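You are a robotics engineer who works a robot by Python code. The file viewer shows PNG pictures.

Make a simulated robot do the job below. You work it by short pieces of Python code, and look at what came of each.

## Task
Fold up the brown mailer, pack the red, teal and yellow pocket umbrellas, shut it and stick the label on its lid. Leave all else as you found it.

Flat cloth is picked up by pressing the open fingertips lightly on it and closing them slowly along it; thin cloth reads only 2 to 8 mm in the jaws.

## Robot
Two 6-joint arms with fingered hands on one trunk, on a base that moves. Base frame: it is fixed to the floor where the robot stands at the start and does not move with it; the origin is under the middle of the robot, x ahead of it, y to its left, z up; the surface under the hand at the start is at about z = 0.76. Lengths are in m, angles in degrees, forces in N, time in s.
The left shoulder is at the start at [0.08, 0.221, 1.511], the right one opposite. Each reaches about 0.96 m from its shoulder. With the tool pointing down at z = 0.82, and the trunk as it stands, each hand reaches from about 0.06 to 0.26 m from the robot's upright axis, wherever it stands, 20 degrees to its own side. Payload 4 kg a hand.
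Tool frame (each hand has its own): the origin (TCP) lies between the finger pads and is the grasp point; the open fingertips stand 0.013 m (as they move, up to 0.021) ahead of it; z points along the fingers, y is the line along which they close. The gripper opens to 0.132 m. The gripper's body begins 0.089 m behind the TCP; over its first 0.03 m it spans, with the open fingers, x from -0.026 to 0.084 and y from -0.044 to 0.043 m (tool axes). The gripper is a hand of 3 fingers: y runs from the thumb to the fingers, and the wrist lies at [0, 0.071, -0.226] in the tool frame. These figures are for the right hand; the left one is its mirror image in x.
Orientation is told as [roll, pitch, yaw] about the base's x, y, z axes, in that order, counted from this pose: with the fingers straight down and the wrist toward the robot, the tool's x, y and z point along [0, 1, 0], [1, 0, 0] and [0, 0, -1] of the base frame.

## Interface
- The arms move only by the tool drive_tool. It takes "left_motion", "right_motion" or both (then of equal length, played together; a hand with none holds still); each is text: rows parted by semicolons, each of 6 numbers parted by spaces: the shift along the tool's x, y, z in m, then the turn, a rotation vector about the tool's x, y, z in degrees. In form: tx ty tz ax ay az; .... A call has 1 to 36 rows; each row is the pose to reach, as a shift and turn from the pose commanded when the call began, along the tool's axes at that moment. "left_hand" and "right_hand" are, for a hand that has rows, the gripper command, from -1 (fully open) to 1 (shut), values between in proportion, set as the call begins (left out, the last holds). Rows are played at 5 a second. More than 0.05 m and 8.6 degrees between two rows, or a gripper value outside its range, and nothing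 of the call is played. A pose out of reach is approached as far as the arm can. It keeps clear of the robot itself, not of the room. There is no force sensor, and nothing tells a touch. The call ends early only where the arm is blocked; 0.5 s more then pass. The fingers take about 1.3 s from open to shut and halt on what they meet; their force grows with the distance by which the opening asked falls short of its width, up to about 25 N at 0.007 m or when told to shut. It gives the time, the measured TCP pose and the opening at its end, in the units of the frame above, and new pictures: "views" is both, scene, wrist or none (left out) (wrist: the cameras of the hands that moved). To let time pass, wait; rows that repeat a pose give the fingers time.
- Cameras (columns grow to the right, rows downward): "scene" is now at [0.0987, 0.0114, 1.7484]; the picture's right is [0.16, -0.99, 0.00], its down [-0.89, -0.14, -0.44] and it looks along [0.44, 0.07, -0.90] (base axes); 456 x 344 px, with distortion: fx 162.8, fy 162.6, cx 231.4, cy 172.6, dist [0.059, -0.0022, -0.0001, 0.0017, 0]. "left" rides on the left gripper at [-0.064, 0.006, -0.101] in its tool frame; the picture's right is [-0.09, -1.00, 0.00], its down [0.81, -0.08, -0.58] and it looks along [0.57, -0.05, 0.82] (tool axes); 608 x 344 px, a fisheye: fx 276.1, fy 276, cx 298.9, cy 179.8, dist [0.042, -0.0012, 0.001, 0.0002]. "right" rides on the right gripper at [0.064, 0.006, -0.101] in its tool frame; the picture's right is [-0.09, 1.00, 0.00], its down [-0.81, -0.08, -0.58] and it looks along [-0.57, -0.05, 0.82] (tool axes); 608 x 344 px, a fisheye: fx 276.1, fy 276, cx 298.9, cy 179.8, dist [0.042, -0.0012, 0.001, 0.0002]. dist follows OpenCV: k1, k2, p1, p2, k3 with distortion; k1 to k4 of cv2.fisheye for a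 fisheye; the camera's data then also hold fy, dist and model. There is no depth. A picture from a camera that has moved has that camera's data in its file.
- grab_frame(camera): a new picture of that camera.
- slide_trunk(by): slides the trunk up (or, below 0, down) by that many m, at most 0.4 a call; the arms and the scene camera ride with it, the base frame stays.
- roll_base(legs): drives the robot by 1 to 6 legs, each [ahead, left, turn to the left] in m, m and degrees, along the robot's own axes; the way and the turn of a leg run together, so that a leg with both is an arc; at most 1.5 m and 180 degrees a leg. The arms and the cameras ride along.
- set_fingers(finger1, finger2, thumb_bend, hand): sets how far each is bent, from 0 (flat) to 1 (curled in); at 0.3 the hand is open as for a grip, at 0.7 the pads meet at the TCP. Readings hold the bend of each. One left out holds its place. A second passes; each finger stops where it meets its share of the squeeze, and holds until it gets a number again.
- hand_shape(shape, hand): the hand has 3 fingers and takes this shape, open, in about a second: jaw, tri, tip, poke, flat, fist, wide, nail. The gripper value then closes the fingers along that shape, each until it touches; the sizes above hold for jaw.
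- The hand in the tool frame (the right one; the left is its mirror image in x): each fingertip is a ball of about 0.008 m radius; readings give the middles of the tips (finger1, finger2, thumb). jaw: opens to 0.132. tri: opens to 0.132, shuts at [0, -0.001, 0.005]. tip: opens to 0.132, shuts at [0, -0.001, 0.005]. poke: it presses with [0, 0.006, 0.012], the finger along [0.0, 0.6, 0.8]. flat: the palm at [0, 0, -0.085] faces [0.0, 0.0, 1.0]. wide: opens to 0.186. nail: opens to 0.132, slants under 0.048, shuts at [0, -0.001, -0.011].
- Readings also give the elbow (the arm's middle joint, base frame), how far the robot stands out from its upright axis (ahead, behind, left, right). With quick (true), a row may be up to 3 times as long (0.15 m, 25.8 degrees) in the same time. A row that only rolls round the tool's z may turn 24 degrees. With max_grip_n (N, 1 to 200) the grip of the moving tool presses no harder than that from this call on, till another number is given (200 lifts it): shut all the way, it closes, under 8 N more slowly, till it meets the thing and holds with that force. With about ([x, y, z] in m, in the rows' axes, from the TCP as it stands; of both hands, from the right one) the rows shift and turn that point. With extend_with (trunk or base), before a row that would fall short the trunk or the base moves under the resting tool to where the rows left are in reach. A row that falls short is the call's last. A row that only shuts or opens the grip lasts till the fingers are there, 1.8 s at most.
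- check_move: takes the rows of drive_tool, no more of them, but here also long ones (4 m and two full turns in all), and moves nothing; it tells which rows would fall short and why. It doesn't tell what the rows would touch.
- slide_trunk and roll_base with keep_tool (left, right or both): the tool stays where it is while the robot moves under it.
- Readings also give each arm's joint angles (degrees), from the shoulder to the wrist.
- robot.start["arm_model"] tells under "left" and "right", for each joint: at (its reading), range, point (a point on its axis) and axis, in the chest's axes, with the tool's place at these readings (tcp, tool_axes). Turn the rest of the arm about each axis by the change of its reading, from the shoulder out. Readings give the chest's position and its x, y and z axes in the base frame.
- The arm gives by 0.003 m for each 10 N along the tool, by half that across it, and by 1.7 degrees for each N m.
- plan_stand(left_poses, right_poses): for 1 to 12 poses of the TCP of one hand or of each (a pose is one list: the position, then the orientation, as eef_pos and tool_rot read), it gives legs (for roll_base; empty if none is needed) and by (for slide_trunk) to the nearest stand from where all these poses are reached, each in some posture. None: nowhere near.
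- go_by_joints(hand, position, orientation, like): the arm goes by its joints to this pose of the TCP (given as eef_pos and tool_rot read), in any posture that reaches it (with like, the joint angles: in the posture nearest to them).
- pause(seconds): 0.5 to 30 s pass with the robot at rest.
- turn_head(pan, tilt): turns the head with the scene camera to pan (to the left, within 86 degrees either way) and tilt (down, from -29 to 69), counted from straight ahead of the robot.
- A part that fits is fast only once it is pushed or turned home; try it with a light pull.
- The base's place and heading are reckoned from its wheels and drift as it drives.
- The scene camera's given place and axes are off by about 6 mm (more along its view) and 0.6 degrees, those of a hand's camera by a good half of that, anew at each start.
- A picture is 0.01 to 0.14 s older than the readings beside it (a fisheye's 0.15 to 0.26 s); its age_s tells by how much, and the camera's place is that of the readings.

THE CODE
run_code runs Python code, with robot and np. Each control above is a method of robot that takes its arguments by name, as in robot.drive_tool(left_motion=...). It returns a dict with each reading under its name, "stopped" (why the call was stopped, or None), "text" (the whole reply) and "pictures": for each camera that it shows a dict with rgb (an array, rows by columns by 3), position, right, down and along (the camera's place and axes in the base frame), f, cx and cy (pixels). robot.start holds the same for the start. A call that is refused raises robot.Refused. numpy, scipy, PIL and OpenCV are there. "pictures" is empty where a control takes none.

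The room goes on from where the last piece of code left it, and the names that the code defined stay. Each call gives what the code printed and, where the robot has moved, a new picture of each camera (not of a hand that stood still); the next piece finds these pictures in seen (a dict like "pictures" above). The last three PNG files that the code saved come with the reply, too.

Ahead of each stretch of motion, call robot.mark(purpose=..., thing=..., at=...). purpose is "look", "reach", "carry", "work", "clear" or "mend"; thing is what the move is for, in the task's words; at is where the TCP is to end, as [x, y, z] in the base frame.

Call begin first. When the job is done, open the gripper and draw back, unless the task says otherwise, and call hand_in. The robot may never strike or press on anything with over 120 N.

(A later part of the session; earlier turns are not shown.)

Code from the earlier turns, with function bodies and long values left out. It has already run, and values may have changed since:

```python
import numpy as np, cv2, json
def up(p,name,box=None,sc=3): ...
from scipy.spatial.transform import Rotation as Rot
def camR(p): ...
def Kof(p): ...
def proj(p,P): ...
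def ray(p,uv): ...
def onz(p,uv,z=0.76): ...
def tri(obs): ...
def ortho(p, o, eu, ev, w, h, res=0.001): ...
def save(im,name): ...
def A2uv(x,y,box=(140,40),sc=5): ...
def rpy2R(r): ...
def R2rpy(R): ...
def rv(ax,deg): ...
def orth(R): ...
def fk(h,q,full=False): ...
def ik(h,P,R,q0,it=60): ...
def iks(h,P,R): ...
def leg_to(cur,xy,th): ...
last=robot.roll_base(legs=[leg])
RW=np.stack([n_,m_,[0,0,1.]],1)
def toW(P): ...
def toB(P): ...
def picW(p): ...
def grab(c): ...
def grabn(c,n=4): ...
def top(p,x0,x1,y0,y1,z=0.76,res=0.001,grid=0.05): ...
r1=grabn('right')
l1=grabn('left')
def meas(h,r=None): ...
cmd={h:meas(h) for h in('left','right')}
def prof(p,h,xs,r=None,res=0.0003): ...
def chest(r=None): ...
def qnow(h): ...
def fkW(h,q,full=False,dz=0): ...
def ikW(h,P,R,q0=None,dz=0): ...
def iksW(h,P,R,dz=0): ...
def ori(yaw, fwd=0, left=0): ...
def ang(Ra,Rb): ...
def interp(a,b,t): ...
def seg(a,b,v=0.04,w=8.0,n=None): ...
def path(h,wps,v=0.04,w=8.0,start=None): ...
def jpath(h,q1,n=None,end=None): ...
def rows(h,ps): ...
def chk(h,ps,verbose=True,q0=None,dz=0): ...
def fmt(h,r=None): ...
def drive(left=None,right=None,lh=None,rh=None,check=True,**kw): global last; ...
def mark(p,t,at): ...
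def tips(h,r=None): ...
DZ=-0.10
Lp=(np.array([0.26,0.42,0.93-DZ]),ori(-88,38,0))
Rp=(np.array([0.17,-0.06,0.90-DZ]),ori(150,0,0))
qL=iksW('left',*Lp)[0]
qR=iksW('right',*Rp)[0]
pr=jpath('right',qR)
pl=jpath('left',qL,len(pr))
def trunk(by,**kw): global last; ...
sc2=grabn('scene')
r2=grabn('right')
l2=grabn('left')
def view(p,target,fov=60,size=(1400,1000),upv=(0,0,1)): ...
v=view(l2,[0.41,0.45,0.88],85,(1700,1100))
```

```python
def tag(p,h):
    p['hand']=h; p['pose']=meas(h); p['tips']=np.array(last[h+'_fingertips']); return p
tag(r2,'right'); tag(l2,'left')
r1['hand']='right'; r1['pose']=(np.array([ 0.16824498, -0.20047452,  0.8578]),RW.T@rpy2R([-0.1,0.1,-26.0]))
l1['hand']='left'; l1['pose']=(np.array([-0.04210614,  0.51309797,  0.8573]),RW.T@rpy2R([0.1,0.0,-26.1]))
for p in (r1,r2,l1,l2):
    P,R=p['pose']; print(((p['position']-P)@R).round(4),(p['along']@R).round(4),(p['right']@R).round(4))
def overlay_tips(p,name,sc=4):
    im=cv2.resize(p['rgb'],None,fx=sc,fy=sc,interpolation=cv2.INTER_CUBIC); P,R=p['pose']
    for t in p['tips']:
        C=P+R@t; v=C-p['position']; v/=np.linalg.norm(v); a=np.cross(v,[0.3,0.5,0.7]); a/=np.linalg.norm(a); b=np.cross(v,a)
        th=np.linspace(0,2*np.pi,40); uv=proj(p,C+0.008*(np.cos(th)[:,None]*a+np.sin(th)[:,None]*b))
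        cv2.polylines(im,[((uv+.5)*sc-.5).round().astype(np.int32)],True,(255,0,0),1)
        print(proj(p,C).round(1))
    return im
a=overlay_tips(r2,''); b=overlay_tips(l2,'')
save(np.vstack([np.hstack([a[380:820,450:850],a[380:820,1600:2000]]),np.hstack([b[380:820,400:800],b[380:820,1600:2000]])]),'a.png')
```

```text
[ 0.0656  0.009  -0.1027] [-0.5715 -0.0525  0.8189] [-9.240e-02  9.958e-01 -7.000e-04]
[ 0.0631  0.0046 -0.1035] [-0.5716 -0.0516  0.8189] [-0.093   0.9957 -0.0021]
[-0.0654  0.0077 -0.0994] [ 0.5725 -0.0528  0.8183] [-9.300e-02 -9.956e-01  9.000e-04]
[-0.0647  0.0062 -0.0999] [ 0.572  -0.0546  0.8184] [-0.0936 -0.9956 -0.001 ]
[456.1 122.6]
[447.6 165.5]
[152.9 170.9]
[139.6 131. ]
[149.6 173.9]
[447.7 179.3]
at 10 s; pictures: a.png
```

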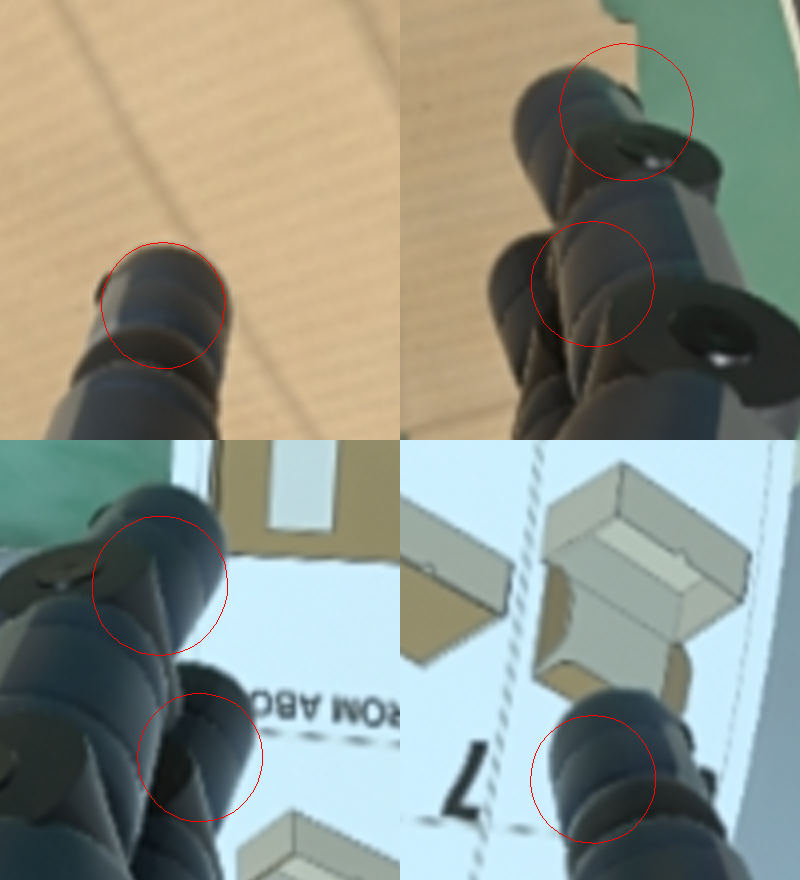

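```python
from scipy.optimize import least_squares
MOUNT={'right':np.array([0.064,0.006,-0.101]),'left':np.array([-0.064,0.006,-0.101])}
CR={}
for h,ps in(('right',(r1,r2)),('left',(l1,l2))):
    CR[h]=orth(sum(p['pose'][1].T@camR(p) for p in ps))
print(CR)
def tool_from_cam(p,h):
    R=camR(p)@CR[h].T; return p['position']-R@MOUNT[h],R
def applyc(p,c):
    q=dict(p); R=camR(p); q['position']=p['position']+R@c[:3]; R2=R@Rot.from_rotvec(c[3:6]).as_matrix()
    q['right'],q['down'],q['along']=R2.T; return q
def o2uv(p,px,x1,y1,res,z): 
    return proj(p,[x1-px[1]*res,y1-px[0]*res,z])
TIP={'right':np.array([[0.012,0.074,0.005],[-0.012,0.074,0.005],[0,-0.075,0.004]])}; TIP['left']=TIP['right']*[-1,1,1]
tipobs={'right':np.array([(444.4,128.1),(436.9,168.1),(154.1,171.6)]),'left':np.array([(139.4,123.4),(148.4,165.6),(452.9,172.6)])}
pairs=[((285,709),(1010,835)),((266,744),(987,877)),((247,797),(966,941)),((314,584),(1045,685)),((486,411),(1250,484)),((397,328),(1145,380))]
obs=[(o2uv(r1,a,.65,0,.0006,.76),o2uv(r2,b,.65,.34,.0005,.7615)) for a,b in pairs]
def res(x,h='right'):
    c=x[:6]; out=[c[:3]/0.003,c[3:]/np.radians(0.35)]
    p=r2 if h=='right' else l2
    P,R=tool_from_cam(p,h); out.append((proj(applyc(p,c),P+TIP[h]@R.T)-tipobs[h]).ravel()/1.5)
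    if h=='right':
        for i,(a,b) in enumerate(obs):
            X=np.r_[x[7+2*i:9+2*i],x[6]]
            out+= [(proj(applyc(r1,c),X)-a)/1.0,(proj(applyc(r2,c),X)-b)/1.0]
    return np.concatenate(out)
x0=np.r_[np.zeros(6),0.7615,np.ravel([onz(r2,b,0.7615)[0,:2] for a,b in obs])]
o=least_squares(res,x0); print(o.x.round(4),o.fun.round(1)); print('sd z',np.sqrt(np.linalg.inv(o.jac.T@o.jac)[6,6]))
CORR={'right':o.x[:6]}
o=least_squares(res,np.zeros(6),args=('left',)); print(o.x.round(4),o.fun.round(1)); CORR['left']=o.x
for h,p in(('right',r2),('left',l2)): print(tool_from_cam(p,h)[0].round(4),p['pose'][0].round(4))
g=robot.grab_frame(camera='right'); print(g['text'][:600])
```

```text
{'right': array([[-0.09270811, -0.81531696, -0.5715448 ],
       [ 0.99569234, -0.07672373, -0.05205995],
       [-0.00140569, -0.57390916,  0.81891776]]), 'left': array([[-9.32839320e-02,  8.14761722e-01,  5.72242470e-01],
       [-9.95639546e-01, -7.63116270e-02, -5.36509970e-02],
       [-4.40247495e-05, -5.74752009e-01,  8.18327640e-01]])}
[ 0.0016  0.0024 -0.008   0.0061  0.0024  0.0009  0.776   0.2253 -0.1657
  0.205  -0.1547  0.1743 -0.144   0.2975 -0.1824  0.396  -0.2814  0.445
 -0.2303] [ 0.5  0.8 -2.7  1.   0.4  0.1 -0.  -0.4 -0.2  0.6  0.   1.3  0.2 -0.2
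  0.  -0.4  0.1 -0.4 -0.2 -0.4 -0.2  0.1 -0.2  0.2  0.5 -0.1  0.3 -0.5
 -0.3  0.1 -0.1  0.4  0.1  0.   0.1 -0.1]
sd z 0.006600105303798761
[-0.0009  0.0017  0.003  -0.0013 -0.0011 -0.0021] [-0.3  0.6  1.  -0.2 -0.2 -0.3  0.  -0.7  0.2  1.1 -0.4 -0.2]
[ 0.1716 -0.0582  0.9048] [ 0.17   -0.0583  0.9023]
[0.2627 0.4218 0.9307] [0.2626 0.4219 0.932 ]
taken
at 10 s; pictures: none, as the robot has not moved
```

```python
def level(h,R,a,b):
    # turn R about the horizontal axis across a-b so that tool points a and b are equally high
    d=R@(np.asarray(a)-b); ax=np.cross(d,[0,0,1.]); e=np.degrees(np.arcsin(d[2]/np.linalg.norm(d)))
    return rv(ax,-e)@R
def at(R,local,world): return (np.asarray(world,float)-R@np.asarray(local,float),R)
BL=dict(c=np.array([0.1935,-0.019,0]),th=-18.8)
Rh=level('left',ori(-90,28,0),TIP['left'][0],TIP['left'][2]); midL=(TIP['left'][0]+TIP['left'][2])/2
print((TIP['left']@Rh.T).round(4))
Rh0=rv([0,0,1],BL['th'])@Rh
hold0=BL['c']+rv([0,0,1],BL['th'])@[-0.005,0,0]
pl=path('left',[at(Rh0,midL,hold0+[0,0.08,0.89]),at(Rh0,midL,hold0+[0,0,0.82])],v=0.04)
Rs=ori(100,12,25)
pr=path('right',[(np.array([0.30,-0.215,0.87]),Rs)],v=0.03,w=7)
chk('left',pl); chk('right',pr)
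chk('left',[at(Rh0,midL,hold0+[0,0,0.77]),at(Rh,midL,[0.054,0.02,0.77])])
chk('right',[(np.array([0.33,-0.18,0.77]),Rs)],q0=ikW('right',*pr[-1])[0])
for h,ps in(('left',pl),('right',pr)): print(fkW(h,ikW(h,*ps[-1])[0],True)[2].round(3)[2:])
n=max(len(pl),len(pr))
print(robot.check_move(left_motion=rows('left',pl+[pl[-1]]*(n-len(pl))),right_motion=rows('right',pr+[pr[-1]]*(n-len(pr))))['text'])
```

```text
[[-0.0083 -0.0744 -0.0068]
 [ 0.013  -0.0739  0.0044]
 [ 0.0019  0.0748 -0.0068]]
left 13 rows; ik err 0.0000 min [-36.   5.  77. -44. -85. -86.] max [ 11.  14. 102. -34. -67. -60.] end [-36.  14.  77. -44. -81. -60.] maxstep 7.0
right 9 rows; ik err 0.0000 min [ -20.   14.   69.  -30.  -83. -125.] max [  4.  27.  94. -14. -78. -97.] end [  4.  27.  69. -14. -78. -97.] maxstep 4.0
left 2 rows; ik err 0.0000 min [-46.   0.  67. -46. -98. -53.] max [-36.  15.  86. -44. -75. -35.] end [-46.   0.  86. -44. -98. -35.] maxstep 51.0
right 1 rows; ik err 0.0000 min [  0.  40.  30. -19. -54. -85.] max [  0.  40.  30. -19. -54. -85.] end [  0.  40.  30. -19. -54. -85.] maxstep 39.0
[[-0.208  0.154  1.059]
 [-0.118  0.09   1.024]
 [ 0.072 -0.043  1.029]
 [ 0.11  -0.011  0.98 ]]
[[-0.104 -0.226  1.097]
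 [ 0.009 -0.233  1.071]
 [ 0.239 -0.246  1.096]
 [ 0.26  -0.264  1.032]]
every row is in reach
left fingertips at the last pose, as now bent (base frame): [[0.648, -0.042, 0.819], [0.663, -0.057, 0.831], [0.761, 0.056, 0.819]]
right fingertips at the last pose, as now bent (base frame): [[0.721, -0.147, 0.89], [0.743, -0.155, 0.896], [0.7, -0.286, 0.837]]
at 10 s; pictures: scene
```

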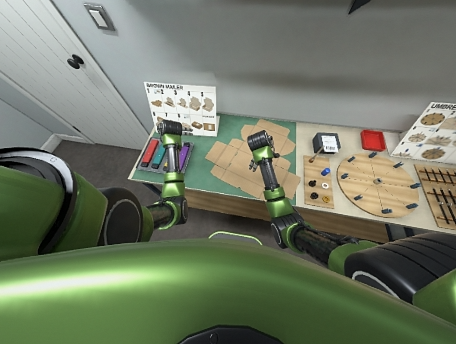

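```python
def G(c,n=3):
    p=grabn(c,n)
    if c!='scene': tag(p,c)
    return p
def diag(h):
    p=grab(h); Pc=tool_from_cam(p,h)[0]
    print(h,'cmd',cmd[h][0].round(4),'read',((meas(h)[0]-cmd[h][0])*1e3).round(1),'cam',((Pc-cmd[h][0])*1e3).round(1),'fk',((fkW(h,qnow(h))[0]-cmd[h][0])*1e3).round(1),'tips',last[h+'_fingertips'],'chest',chest()[0].round(4))
mark('reach','brown mailer',pl[-1][0])
drive(pl,pr,rh=0.4)
diag('left'); diag('right')
l3=G('left'); r3=G('right')
save(top(l3,0.0,0.65,-0.36,0.34,z=0.7615,res=0.0005),'a.png')
save(top(r3,0.1,0.65,-0.36,0.14,z=0.7615,res=0.0005),'b.png')
```

```text
left P=[ 0.1908 -0.0221  0.8263] dP=[-0.9 -3.5 -0.5] dR=0.3 gap=0.1318 bend=[0.3, 0.3, 0.3] q=[-36.  14.  78. -44. -82. -60.]
right P=[ 0.3001 -0.2132  0.8686] dP=[ 0.1  1.8 -1.4] dR=0.4 gap=0.0397 bend=[0.58, 0.58, 0.58] q=[  4.  26.  71. -14. -79. -97.]
left cmd [ 0.1917 -0.0186  0.8268] read [-0.9 -3.5 -0.5] cam [-2.6 -3.7  0.2] fk [-3.9 -4.4  1.4] tips [[-0.0116, 0.0743, 0.0053], [0.0118, 0.0736, 0.0048], [0.0003, -0.0747, 0.0034]] chest [-0.3868  0.0027  1.4125]
right cmd [ 0.3   -0.215  0.87 ] read [ 0.1  1.8 -1.4] cam [-0.6  1.5  1.7] fk [-3.2 -0.2  0.8] tips [[0.0128, 0.0281, 0.0053], [-0.012, 0.0283, 0.0051], [0.0001, -0.0292, 0.0041]] chest [-0.3868  0.0027  1.4125]
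at 13 s; pictures: scene, right, left, a.png, b.png
```

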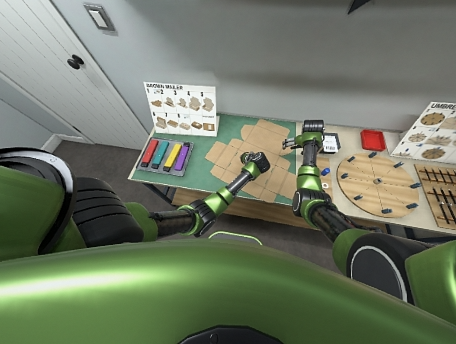

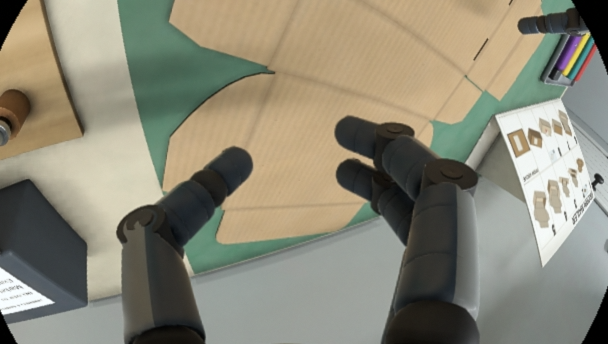

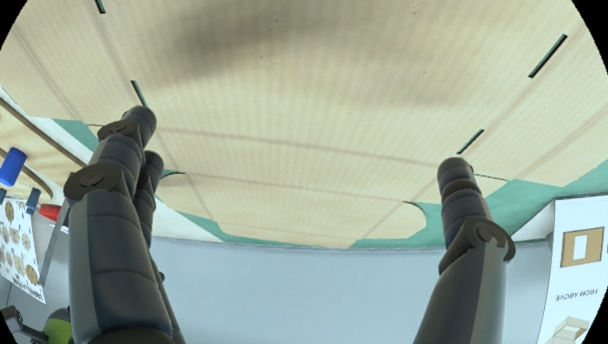

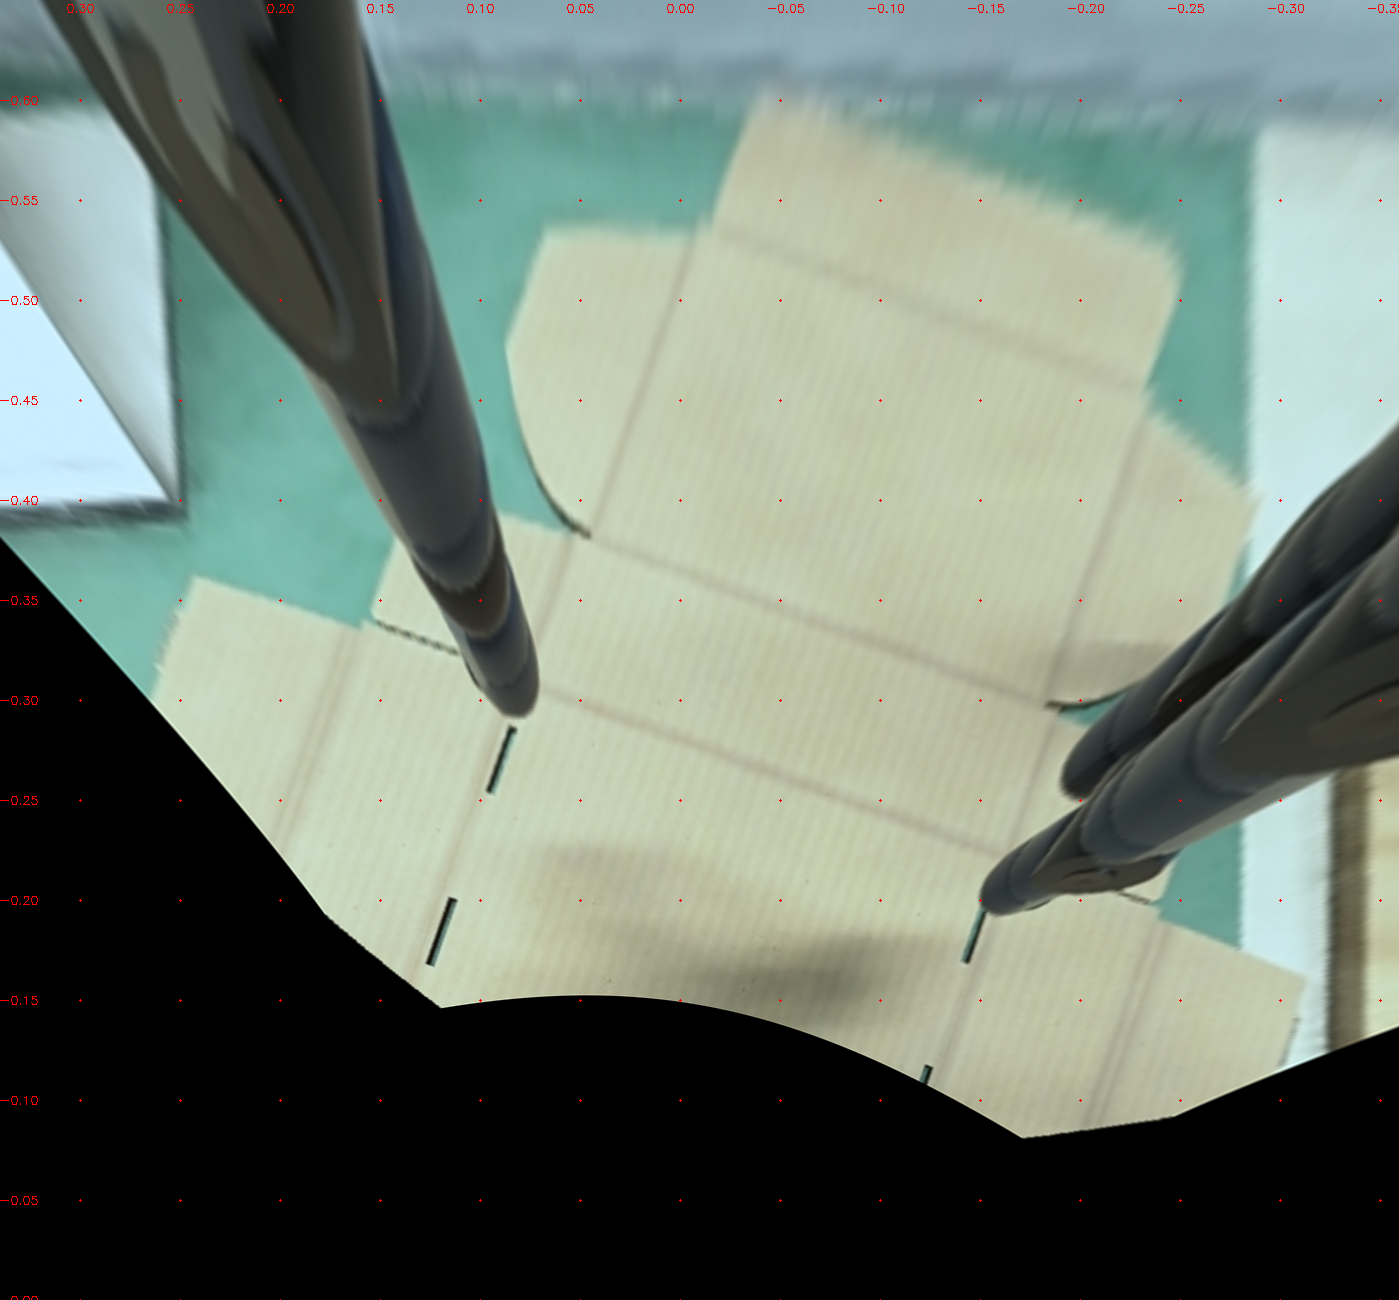

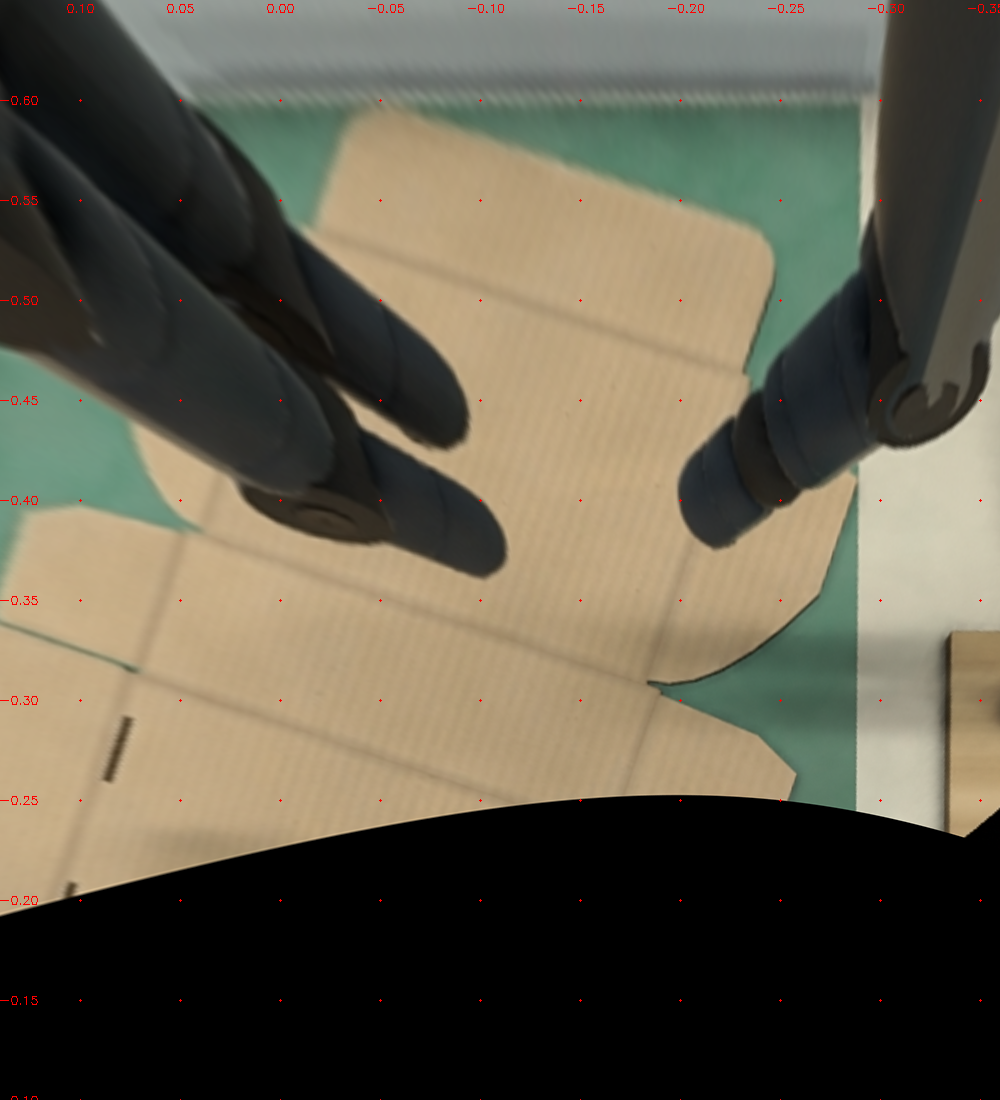

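```python
O={}
def add(p,args,d):
    for k,px in d.items(): O.setdefault(k,[]).append((p,o2uv(p,px,*args)))
add(r1,(.65,0,.0006,.76),dict(slitBR=(285,709),sBRr=(266,744),sBRf=(247,797),dR0=(314,584),dRr=(486,411),tR=(397,328),sFRr=(218,883),sFRf=(200,936),iRr=(532,805),eBRc=(437,659),slitFR=(194,976)))
add(r2,(.65,.34,.0005,.7615),dict(slitBR=(1010,835),sBRr=(987,877),sBRf=(966,941),dR0=(1045,685),dRr=(1250,484),tR=(1145,380),sBLr=(525,719),sBLf=(504,784),sFLr=(469,885),sFLf=(448,950),slitBL=(535,672),dL0=(598,533),dLf=(514,355),iLr=(224,582),dRf=(1213,600),eBRh=(1155,738),slitFL=(427,991),iLf=(126,874),notch=(617,1214),eBLc=(421,517),eBLo=(389,616),oLr=(382,627),oLf=(276,941),tuckE=(980,175)))
add(r3,(.65,.14,.0005,.7615),dict(sBLr=(129,717),sBLf=(108,781),slitBL=(137,671),dR0=(648,683),dRr=(857,477),dRf=(819,595),tR=(750,377),eBRh=(758,735),eBRc=(796,774)))
add(l3,(.65,.34,.0005,.7615),dict(sBLr=(513,728),sBLf=(490,793),sFLr=(453,899),sFLf=(430,965),sBRf=(966,962),sFRr=(928,1067),dL0=(590,537),dR0=(1046,705),dLf=(506,345),iLr=(194,577),iRr=(1308,977)))
names=list(O); pics=[r1,r2,r3,l3]
def res(x):
    C={'right':x[:6],'left':x[6:12]}; z=x[12]; dp=x[13:25].reshape(4,3); pts=x[25:].reshape(-1,2); out=[dp.ravel()/0.0008]
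    for h,p in(('right',r2),('left',l2)):
        c=C[h]; out+=[c[:3]/[0.003,0.003,0.005],c[3:]/np.radians(0.35)]
        P,R=tool_from_cam(p,h); out.append((proj(applyc(p,c),P+TIP[h]@R.T)-tipobs[h]).ravel()/1.0)
    F={}
    for i,p in enumerate(pics):
        q=applyc(p,C[p['hand']]); q['position']=q['position']+dp[i]; F[id(p)]=q
    for i,k in enumerate(names):
        for p,uv in O[k]: out.append((proj(F[id(p)],np.r_[pts[i],z])-uv)/0.7)
    return np.concatenate(out)
x0=np.r_[np.zeros(12),0.7615,np.zeros(12),np.ravel([onz(*O[k][0],0.7615)[0,:2] for k in names])]
o=least_squares(res,x0); print(o.x[:25].round(4),np.sqrt(np.mean(o.fun**2)),np.abs(o.fun).max()); print('sd z',np.sqrt(np.linalg.inv(o.jac.T@o.jac)[12,12]))
CORR={'right':o.x[:6],'left':o.x[6:12]}; PT=dict(zip(names,o.x[25:].reshape(-1,2)))
Lk=['sBLr','sBLf','sFLr','sFLf','slitBL','slitFL']; Rk=[k.replace('L','R') for k in Lk]
c=np.mean([PT[k] for k in Lk+Rk],0); d=np.mean([PT[a]-PT[b] for a,b in zip(Lk,Rk)],0); th=np.degrees(np.arctan2(d[1],d[0]))-90
print(c,th); BL=dict(c=np.r_[c,0],th=th)
for k in names: print(k,(rv([0,0,1],-th)@np.r_[PT[k]-c,0])[:2].round(4))
```

```text
[ 2.20e-03  2.10e-03 -8.20e-03  2.70e-03 -4.00e-04  3.00e-04 -1.50e-03
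  1.30e-03  3.60e-03 -4.50e-03  2.10e-03 -8.40e-03  7.64e-01  4.00e-04
  6.00e-04 -1.00e-04 -1.90e-03  5.00e-04  1.00e-04 -0.00e+00 -8.00e-04
 -7.00e-04  1.50e-03 -2.00e-04  8.00e-04] 0.5485024917346404 2.354853035315656
sd z 0.0009081685243835252
[ 0.18857381 -0.01828556] -18.917551355558487
slitBR [ 0.0862 -0.1283]
sBRr [ 0.0622 -0.1242]
sBRf [ 0.0278 -0.1242]
dR0 [ 0.1641 -0.1203]
dRr [ 0.2974 -0.1862]
tR [ 0.3283 -0.1181]
sFRr [-0.0278 -0.1239]
sFRf [-0.062  -0.1243]
iRr [ 0.0791 -0.2901]
eBRc [ 0.1448 -0.2062]
slitFR [-0.0864 -0.1287]
sBLr [0.0618 0.1249]
sBLf [0.0274 0.1246]
sFLr [-0.0276  0.1246]
sFLf [-0.062   0.1242]
slitBL [0.0858 0.1279]
dL0 [0.1638 0.1206]
dLf [0.2364 0.1899]
iLr [0.0782 0.2938]
dRf [ 0.2345 -0.1876]
eBRh [ 0.1573 -0.1816]
slitFL [-0.0853  0.1275]
iLf [-0.0784  0.2914]
notch [-0.1617 -0.0008]
eBLc [0.1422 0.2082]
eBLo [0.0892 0.2074]
oLr [0.0828 0.2089]
oLf [-0.086   0.2084]
tuckE [ 0.3998 -0.0046]
at 13 s; pictures: none, as the robot has not moved
```

```python
ZB=0.764
def fix(p):
    return applyc(p,CORR[p['hand']]) if 'hand' in p else p
def G(c,n=3):
    p=grabn(c,n)
    if c!='scene': p=fix(tag(p,c))
    elif 'scene' in CORR: p=applyc(p,CORR['scene'])
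    return p
Rh0=rv([0,0,1],BL['th'])@Rh
hold0=BL['c']+rv([0,0,1],BL['th'])@[-0.008,0,0]
pl=path('left',[at(Rh0,midL,hold0+[0,0.002,0.782])+(0.02,),at(Rh0,midL,hold0+[0,0.002,0.769])+(0.005,)])
mark('reach','brown mailer',pl[-1][0])
drive(pl)
diag('left')
l4=G('left')
save(top(l4,0.1,0.45,-0.26,0.24,z=ZB,res=0.0005),'a.png')
r4=G('right'); up(r4,'b.png',(400,0,608,150),6)
```

```text
left P=[ 0.1848 -0.0169  0.7784] dP=[ 0.8 -1.9  2.6] dR=0.3 gap=0.1318 bend=[0.3, 0.3, 0.29] q=[-36.  14.  70. -46. -76. -53.]
left cmd [ 0.184  -0.0149  0.7758] read [ 0.8 -1.9  2.6] cam [ 0.7 -1.  -0.3] fk [-2.  -3.9  3.4] tips [[-0.0116, 0.0743, 0.0053], [0.0118, 0.0736, 0.0048], [-0.0003, -0.076, 0.0036]] chest [-0.3873  0.0025  1.4125]
at 15 s; pictures: scene, left, a.png, b.png
```

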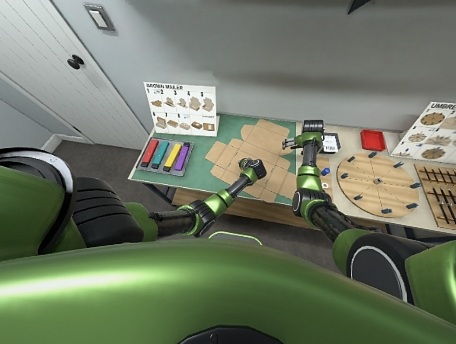

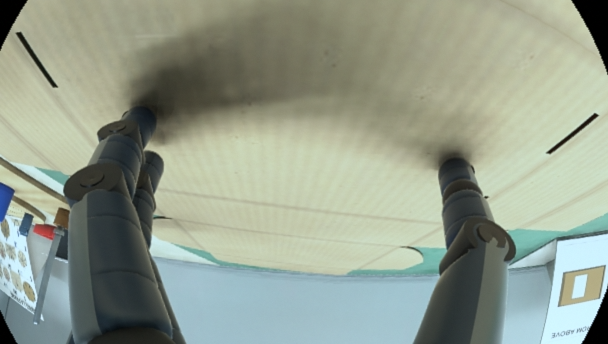

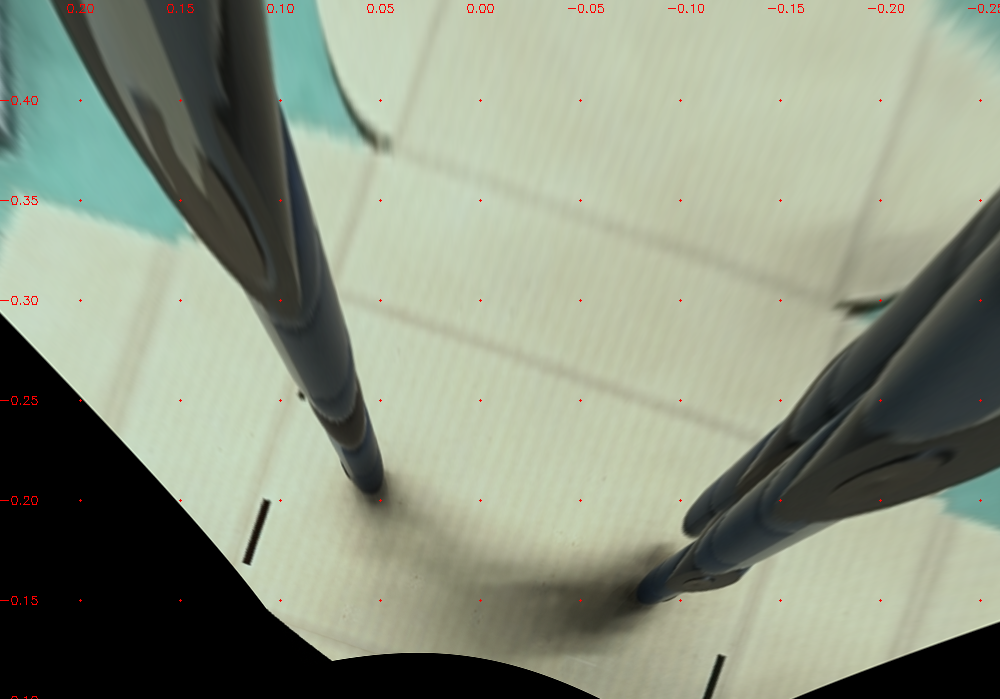

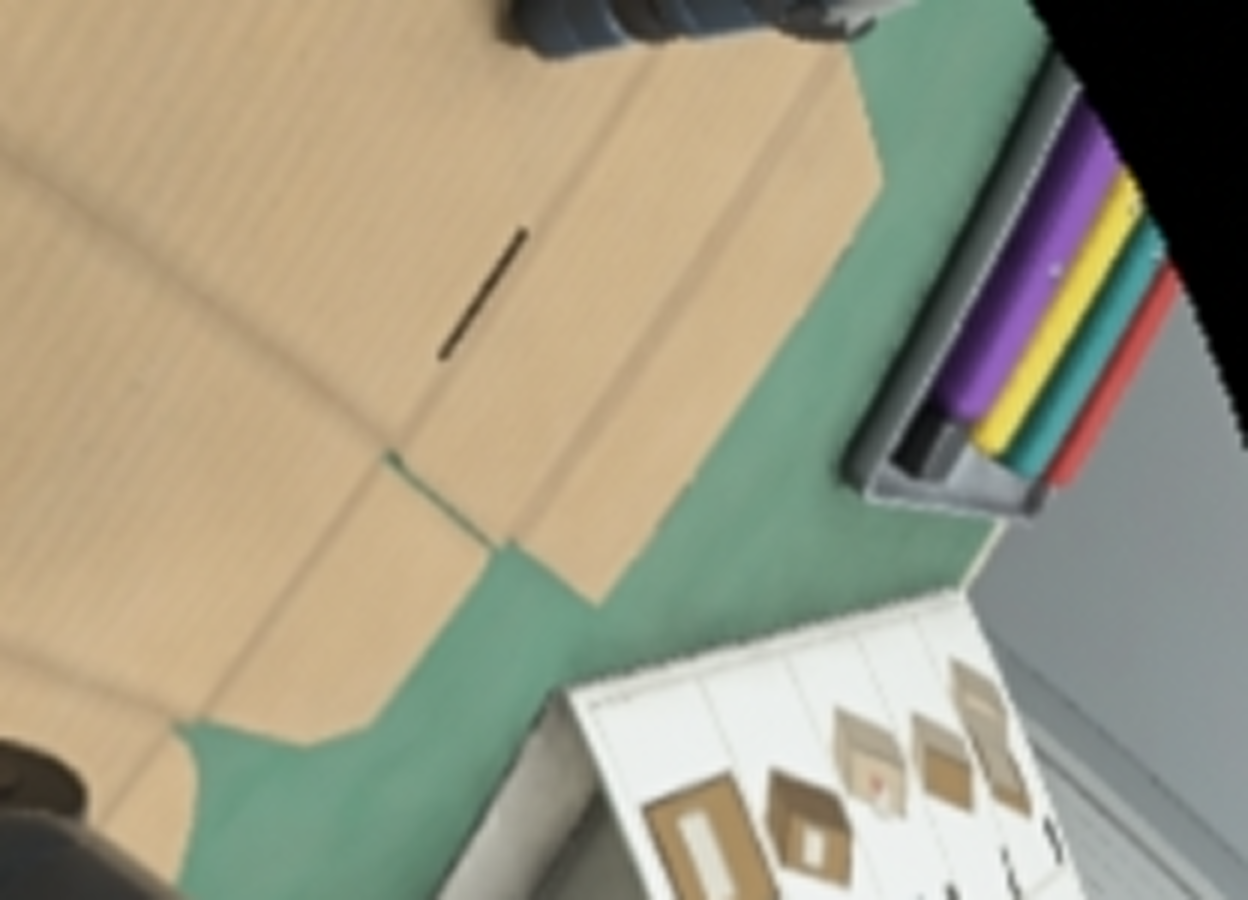

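```python
Rh=rv([1,0,0],0.7)@Rh
Rh0=rv([0,0,1],BL['th'])@Rh
p0=at(Rh0,midL,hold0+[0,0.002,0.7688])
goalc=np.array([0.066,0.02,0])
p1=at(Rh,midL,goalc+[-0.008,0.002,0.7688])
pl=[p0]+seg(p0,p1,n=10)
mark('carry','brown mailer',pl[-1][0])
drive(pl)
diag('left')
l5=G('left'); r5=G('right'); sc5=G('scene')
save(top(sc5,-0.15,0.6,-0.4,0.45,z=ZB,res=0.001),'a.png')
save(top(r5,0.1,0.6,-0.36,0.34,z=ZB,res=0.0005),'b.png')
save(top(l5,0.0,0.35,-0.26,0.26,z=ZB,res=0.0005),'c.png')
```

```text
left P=[0.0633 0.0201 0.7784] dP=[ 2.1 -1.6  2.8] dR=0.5 gap=0.1314 bend=[0.3, 0.3, 0.31] q=[-46.   0.  86. -44. -98. -36.]
left cmd [0.0612 0.0217 0.7756] read [ 2.1 -1.6  2.8] cam [ 1.8 -1.6  0.3] fk [-1.2 -3.1  2.1] tips [[-0.0122, 0.0753, 0.0052], [0.0118, 0.0736, 0.0048], [-0.0004, -0.0748, 0.0036]] chest [-0.3874  0.0026  1.4125]
at 18 s; pictures: scene, left, a.png, b.png, c.png
```

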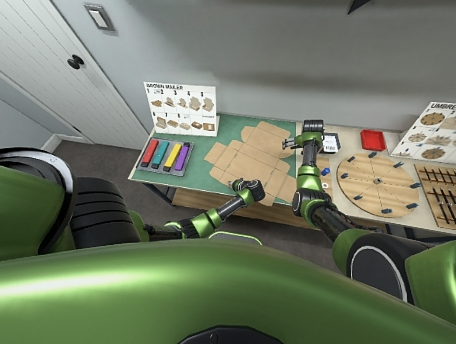

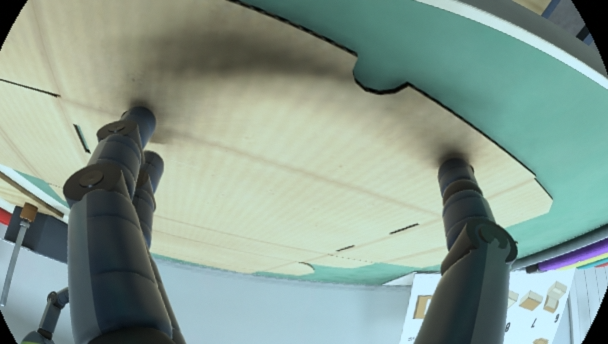

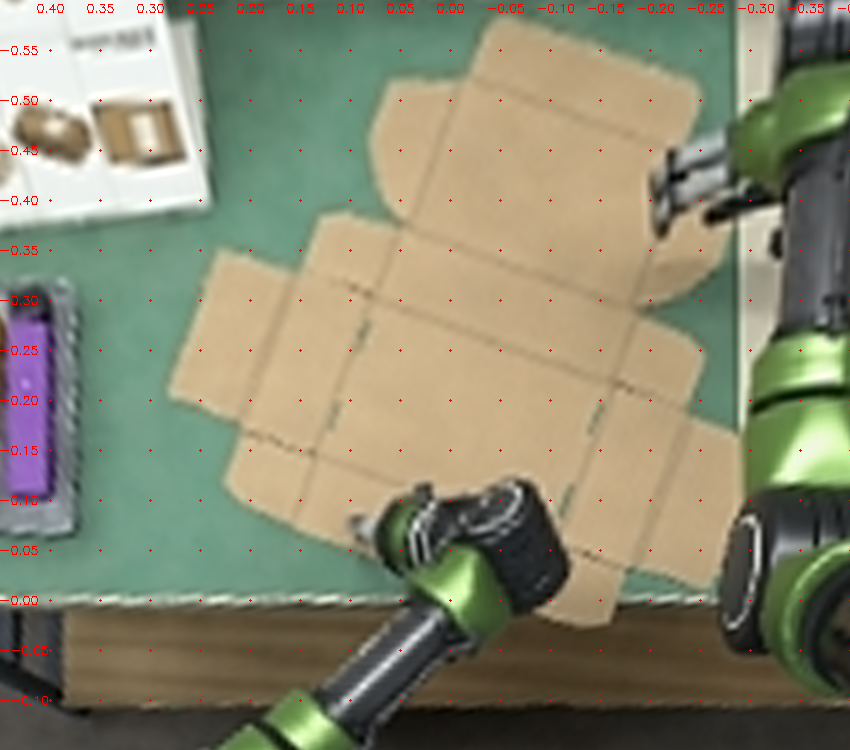

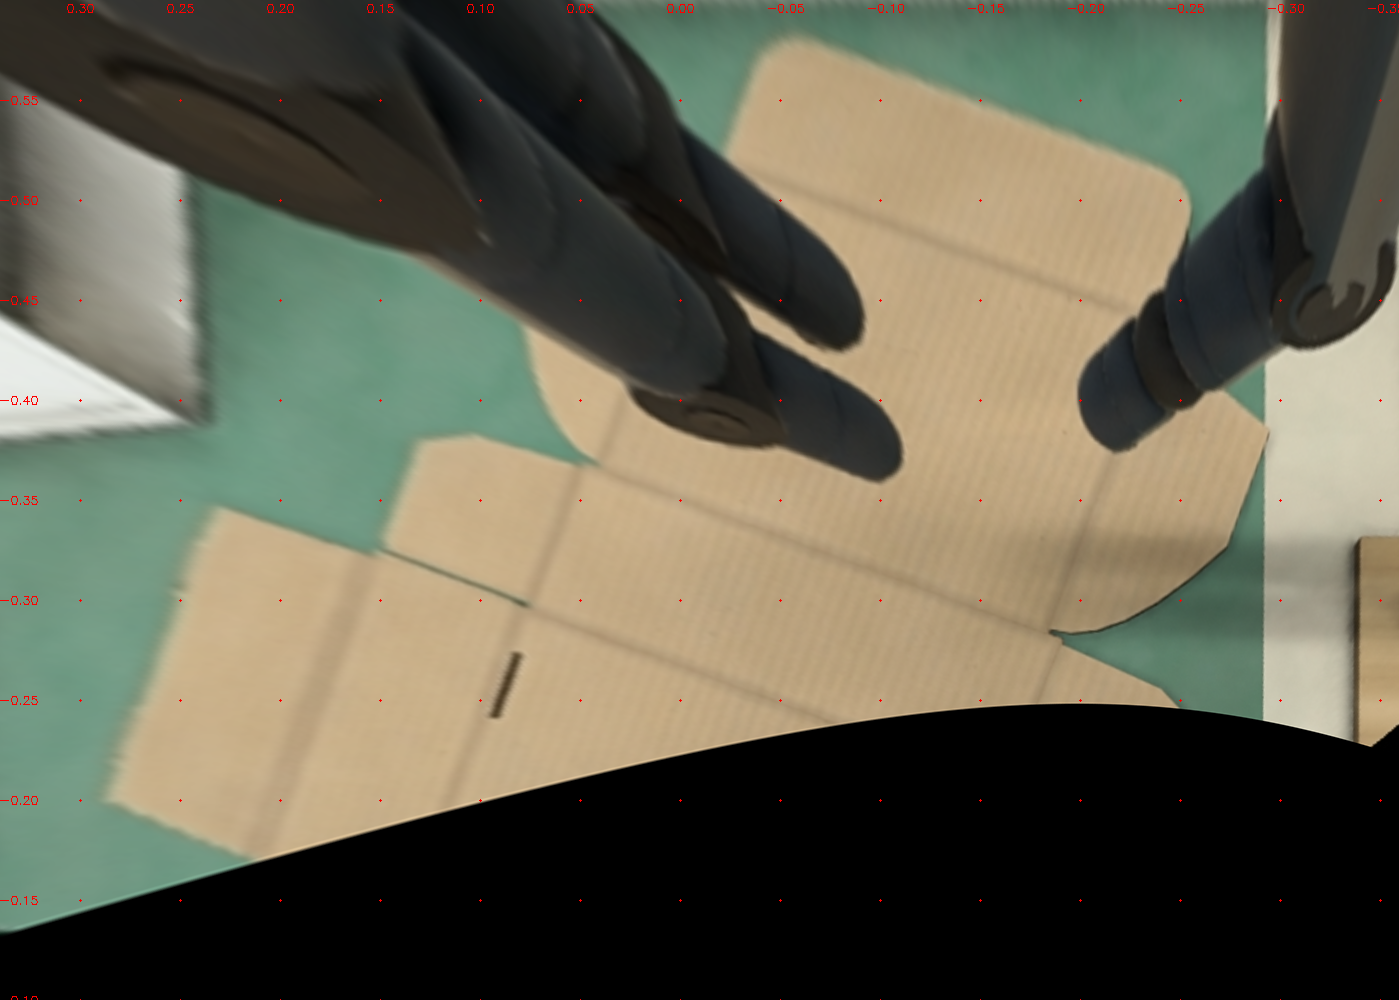

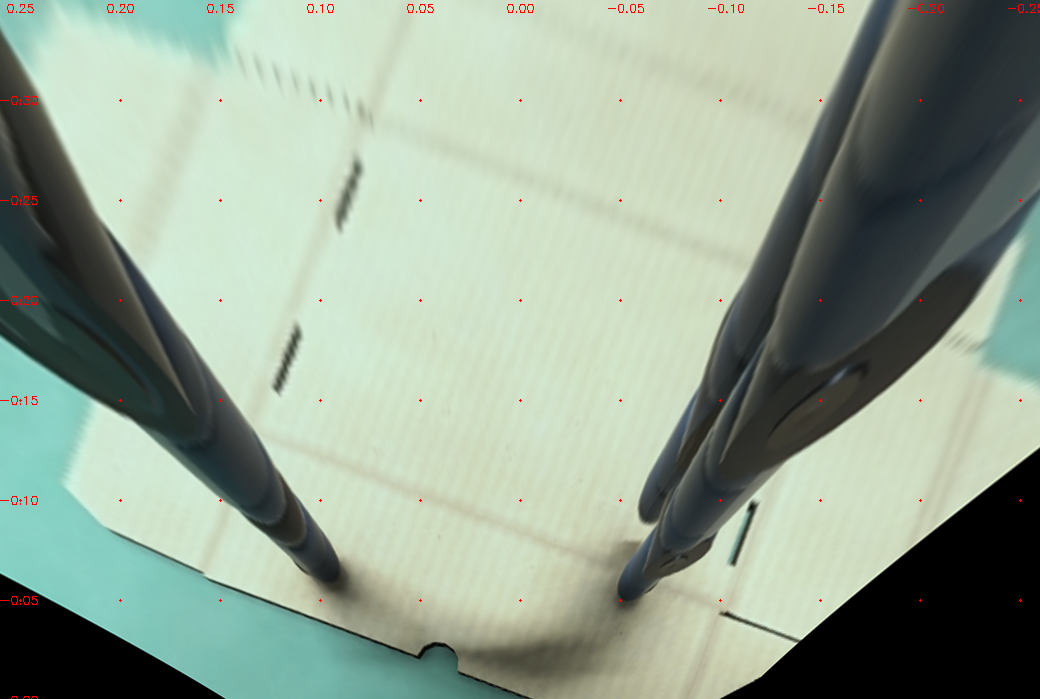

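```python
MP=dict(sBLr=(.062,.1244),sBLf=(.0277,.1244),sFLr=(-.0277,.1244),sFLf=(-.062,.1244),slitBL=(.086,.128),slitFL=(-.086,.128),dL0=(.164,.1205),dLf=(.2355,.1885),dLr=(.2974,.1875),iLr=(.0785,.291),iLf=(-.0785,.291),tL=(.3283,.118),eBLc=(.1435,.207),eFLc=(-.1435,.207),eBLo=(.089,.207))
for k in list(MP): MP[k.replace('L','R')]=(MP[k][0],-MP[k][1])
MP['notch']=(-.1617+.010,0)
def fitblank(p,d,args=None,free_z=True,tilt=False):
    uv={k:(o2uv(p,px,*args) if args else np.array(px)) for k,px in d.items()}
    def res(x):
        R=rv([0,0,1],x[2]); 
        if tilt: R=Rot.from_rotvec([x[4],x[5],0]).as_matrix()@R
        return np.concatenate([proj(p,R@np.r_[MP[k],0]+[x[0],x[1],x[3] if free_z else ZB])-uv[k] for k in uv]+[x[4:]/0.005,[(x[3]-ZB)/0.02]])
    o=least_squares(res,[BL['c'][0],BL['c'][1],BL['th'],ZB,0,0]); print('fit',o.x.round(4),'rms',np.sqrt(np.mean(o.fun**2)).round(2)); return o.x
x=fitblank(l4,dict(sFLr=(267,501),sFLf=(247,563),sFRr=(721,657),dL0=(388,147),dR0=(838,305)),(.45,.24,.0005,ZB),tilt=True)
P,R=tool_from_cam(grab('left'),'left')
x=fitblank(l5,dict(sFLr=(298,326),sFLf=(276,391),sFRr=(754,503),sFRf=(733,564),sBLr=(358,161),sBLf=(338,228),slitFR=(722,613)),(.35,.26,.0005,ZB),tilt=True)
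print('tips',(P+TIP['left']@R.T).round(4))
x=fitblank(r5,dict(sBLr=(518,654),sBLf=(495,717),slitBL=(528,605),dR0=(1050,631),dRr=(1269,430),dRf=(1228,545),iLr=(215,507),iLf=(105,798)),(.6,.34,.0005,ZB),tilt=True)
up(l5,'a.png',(90,80,210,200),8); up(l5,'b.png',(400,110,520,230),8)
```

```text
fit [ 1.89500e-01 -1.67000e-02 -1.89718e+01  7.61400e-01 -7.00000e-04
 -1.90000e-03] rms 0.95
fit [ 1.71500e-01 -1.42000e-02 -2.04871e+01  7.62600e-01  2.40000e-03
 -1.30000e-03] rms 0.49
tips [[ 0.0551 -0.0542  0.7685]
 [ 0.0763 -0.0537  0.7797]
 [ 0.0645  0.095   0.7698]]
fit [ 1.72100e-01 -1.52000e-02 -2.03607e+01  7.64500e-01  1.20000e-03
  9.00000e-04] rms 0.32
at 18 s; pictures: a.png, b.png
```

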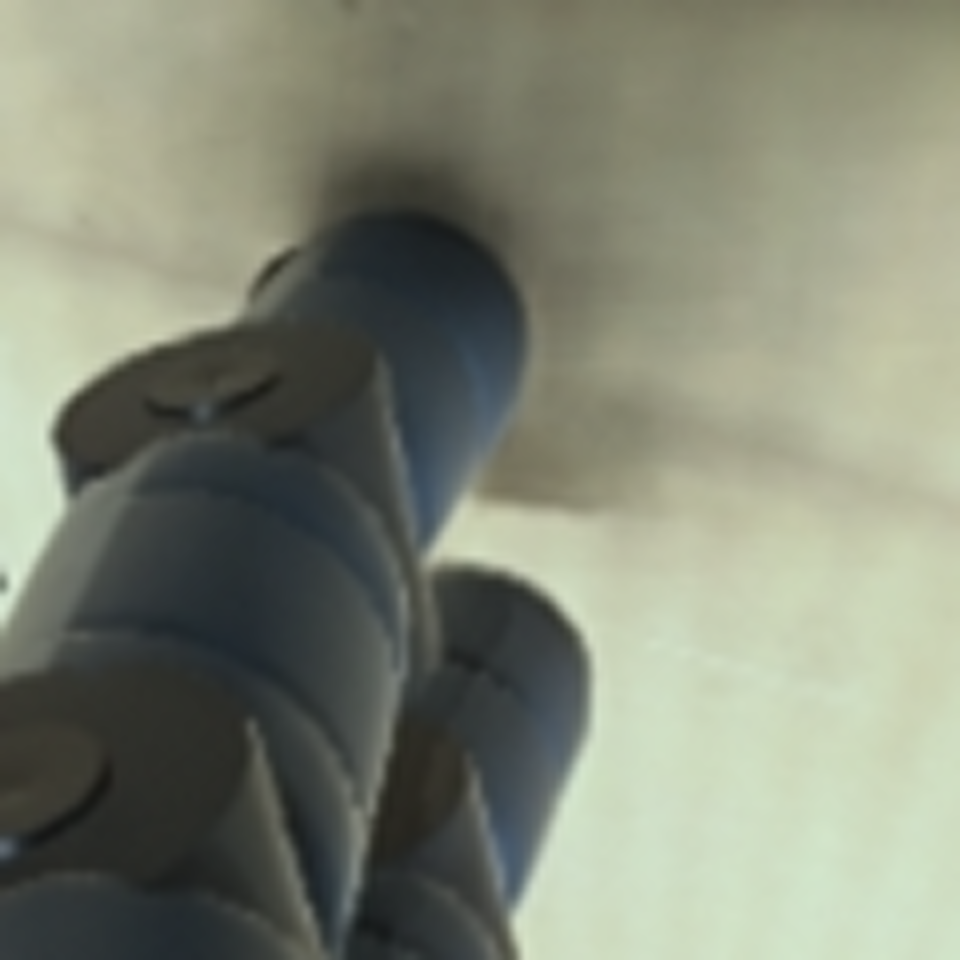

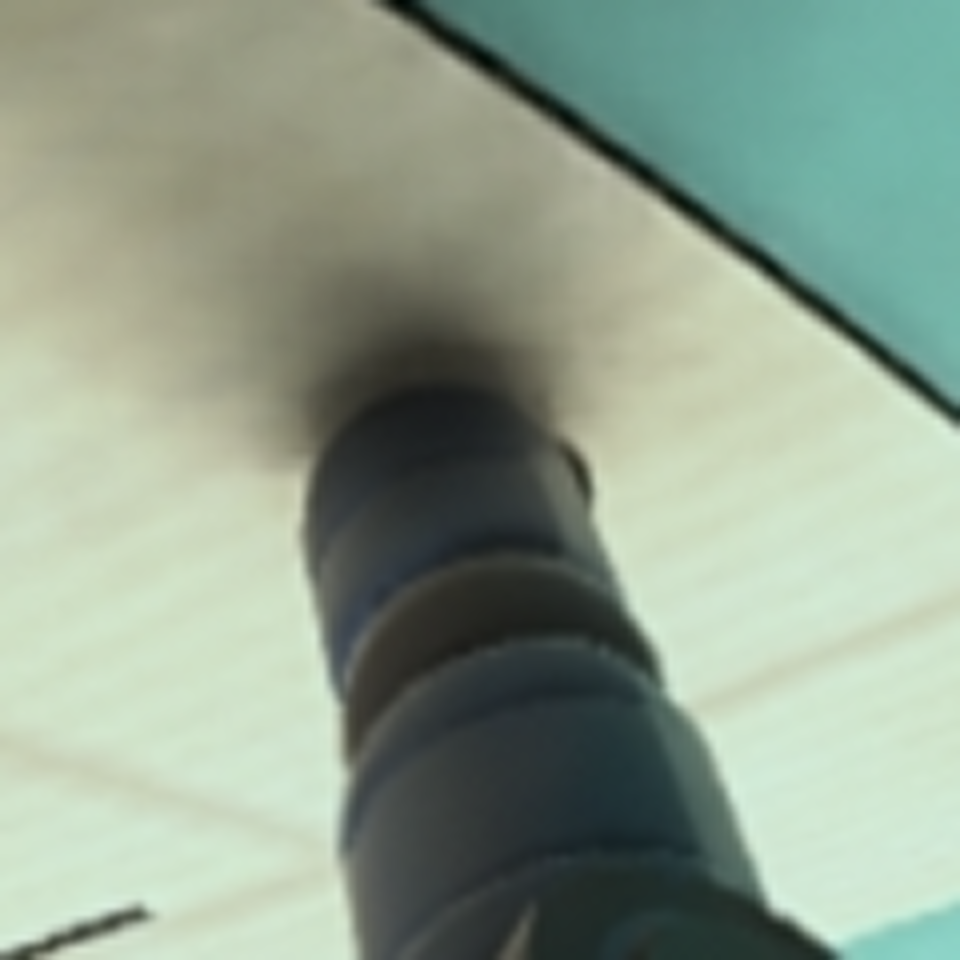

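```python
BL=dict(c=np.array([0.1718,-0.0147,0]),th=-20.4); ZB=0.7625
Rh=rv([1,0,0],-0.4)@Rh
Rh0=rv([0,0,1],BL['th'])@Rh
hold0=BL['c']+rv([0,0,1],BL['th'])@[-0.008,0,0]
up1=(cmd['left'][0]+[0.01,0,0.014],cmd['left'][1])
pl=path('left',[up1,at(Rh0,midL,hold0+[0,0.002,0.783]),at(Rh0,midL,hold0+[0,0.002,0.772])+(0.012,),at(Rh0,midL,hold0+[0,0.002,0.765])+(0.004,)])
mark('mend','brown mailer',pl[-1][0])
drive(pl)
diag('left')
l6=G('left')
save(top(l6,0.08,0.43,-0.26,0.24,z=ZB,res=0.0005),'a.png')
```

```text
left P=[ 0.1673 -0.0105  0.777 ] dP=[0.1 0.7 5.2] dR=0.2 gap=0.1318 bend=[0.3, 0.3, 0.3] q=[-37.  11.  74. -45. -76. -55.]
left cmd [ 0.1672 -0.0113  0.7718] read [0.1 0.7 5.2] cam [-0.9  0.4  3.9] fk [-1.6 -1.2  7.2] tips [[-0.012, 0.0736, 0.0071], [0.0118, 0.0736, 0.0048], [-0.0004, -0.0748, 0.0036]] chest [-0.3882  0.0032  1.4136]
at 20 s; pictures: scene, left, a.png
```

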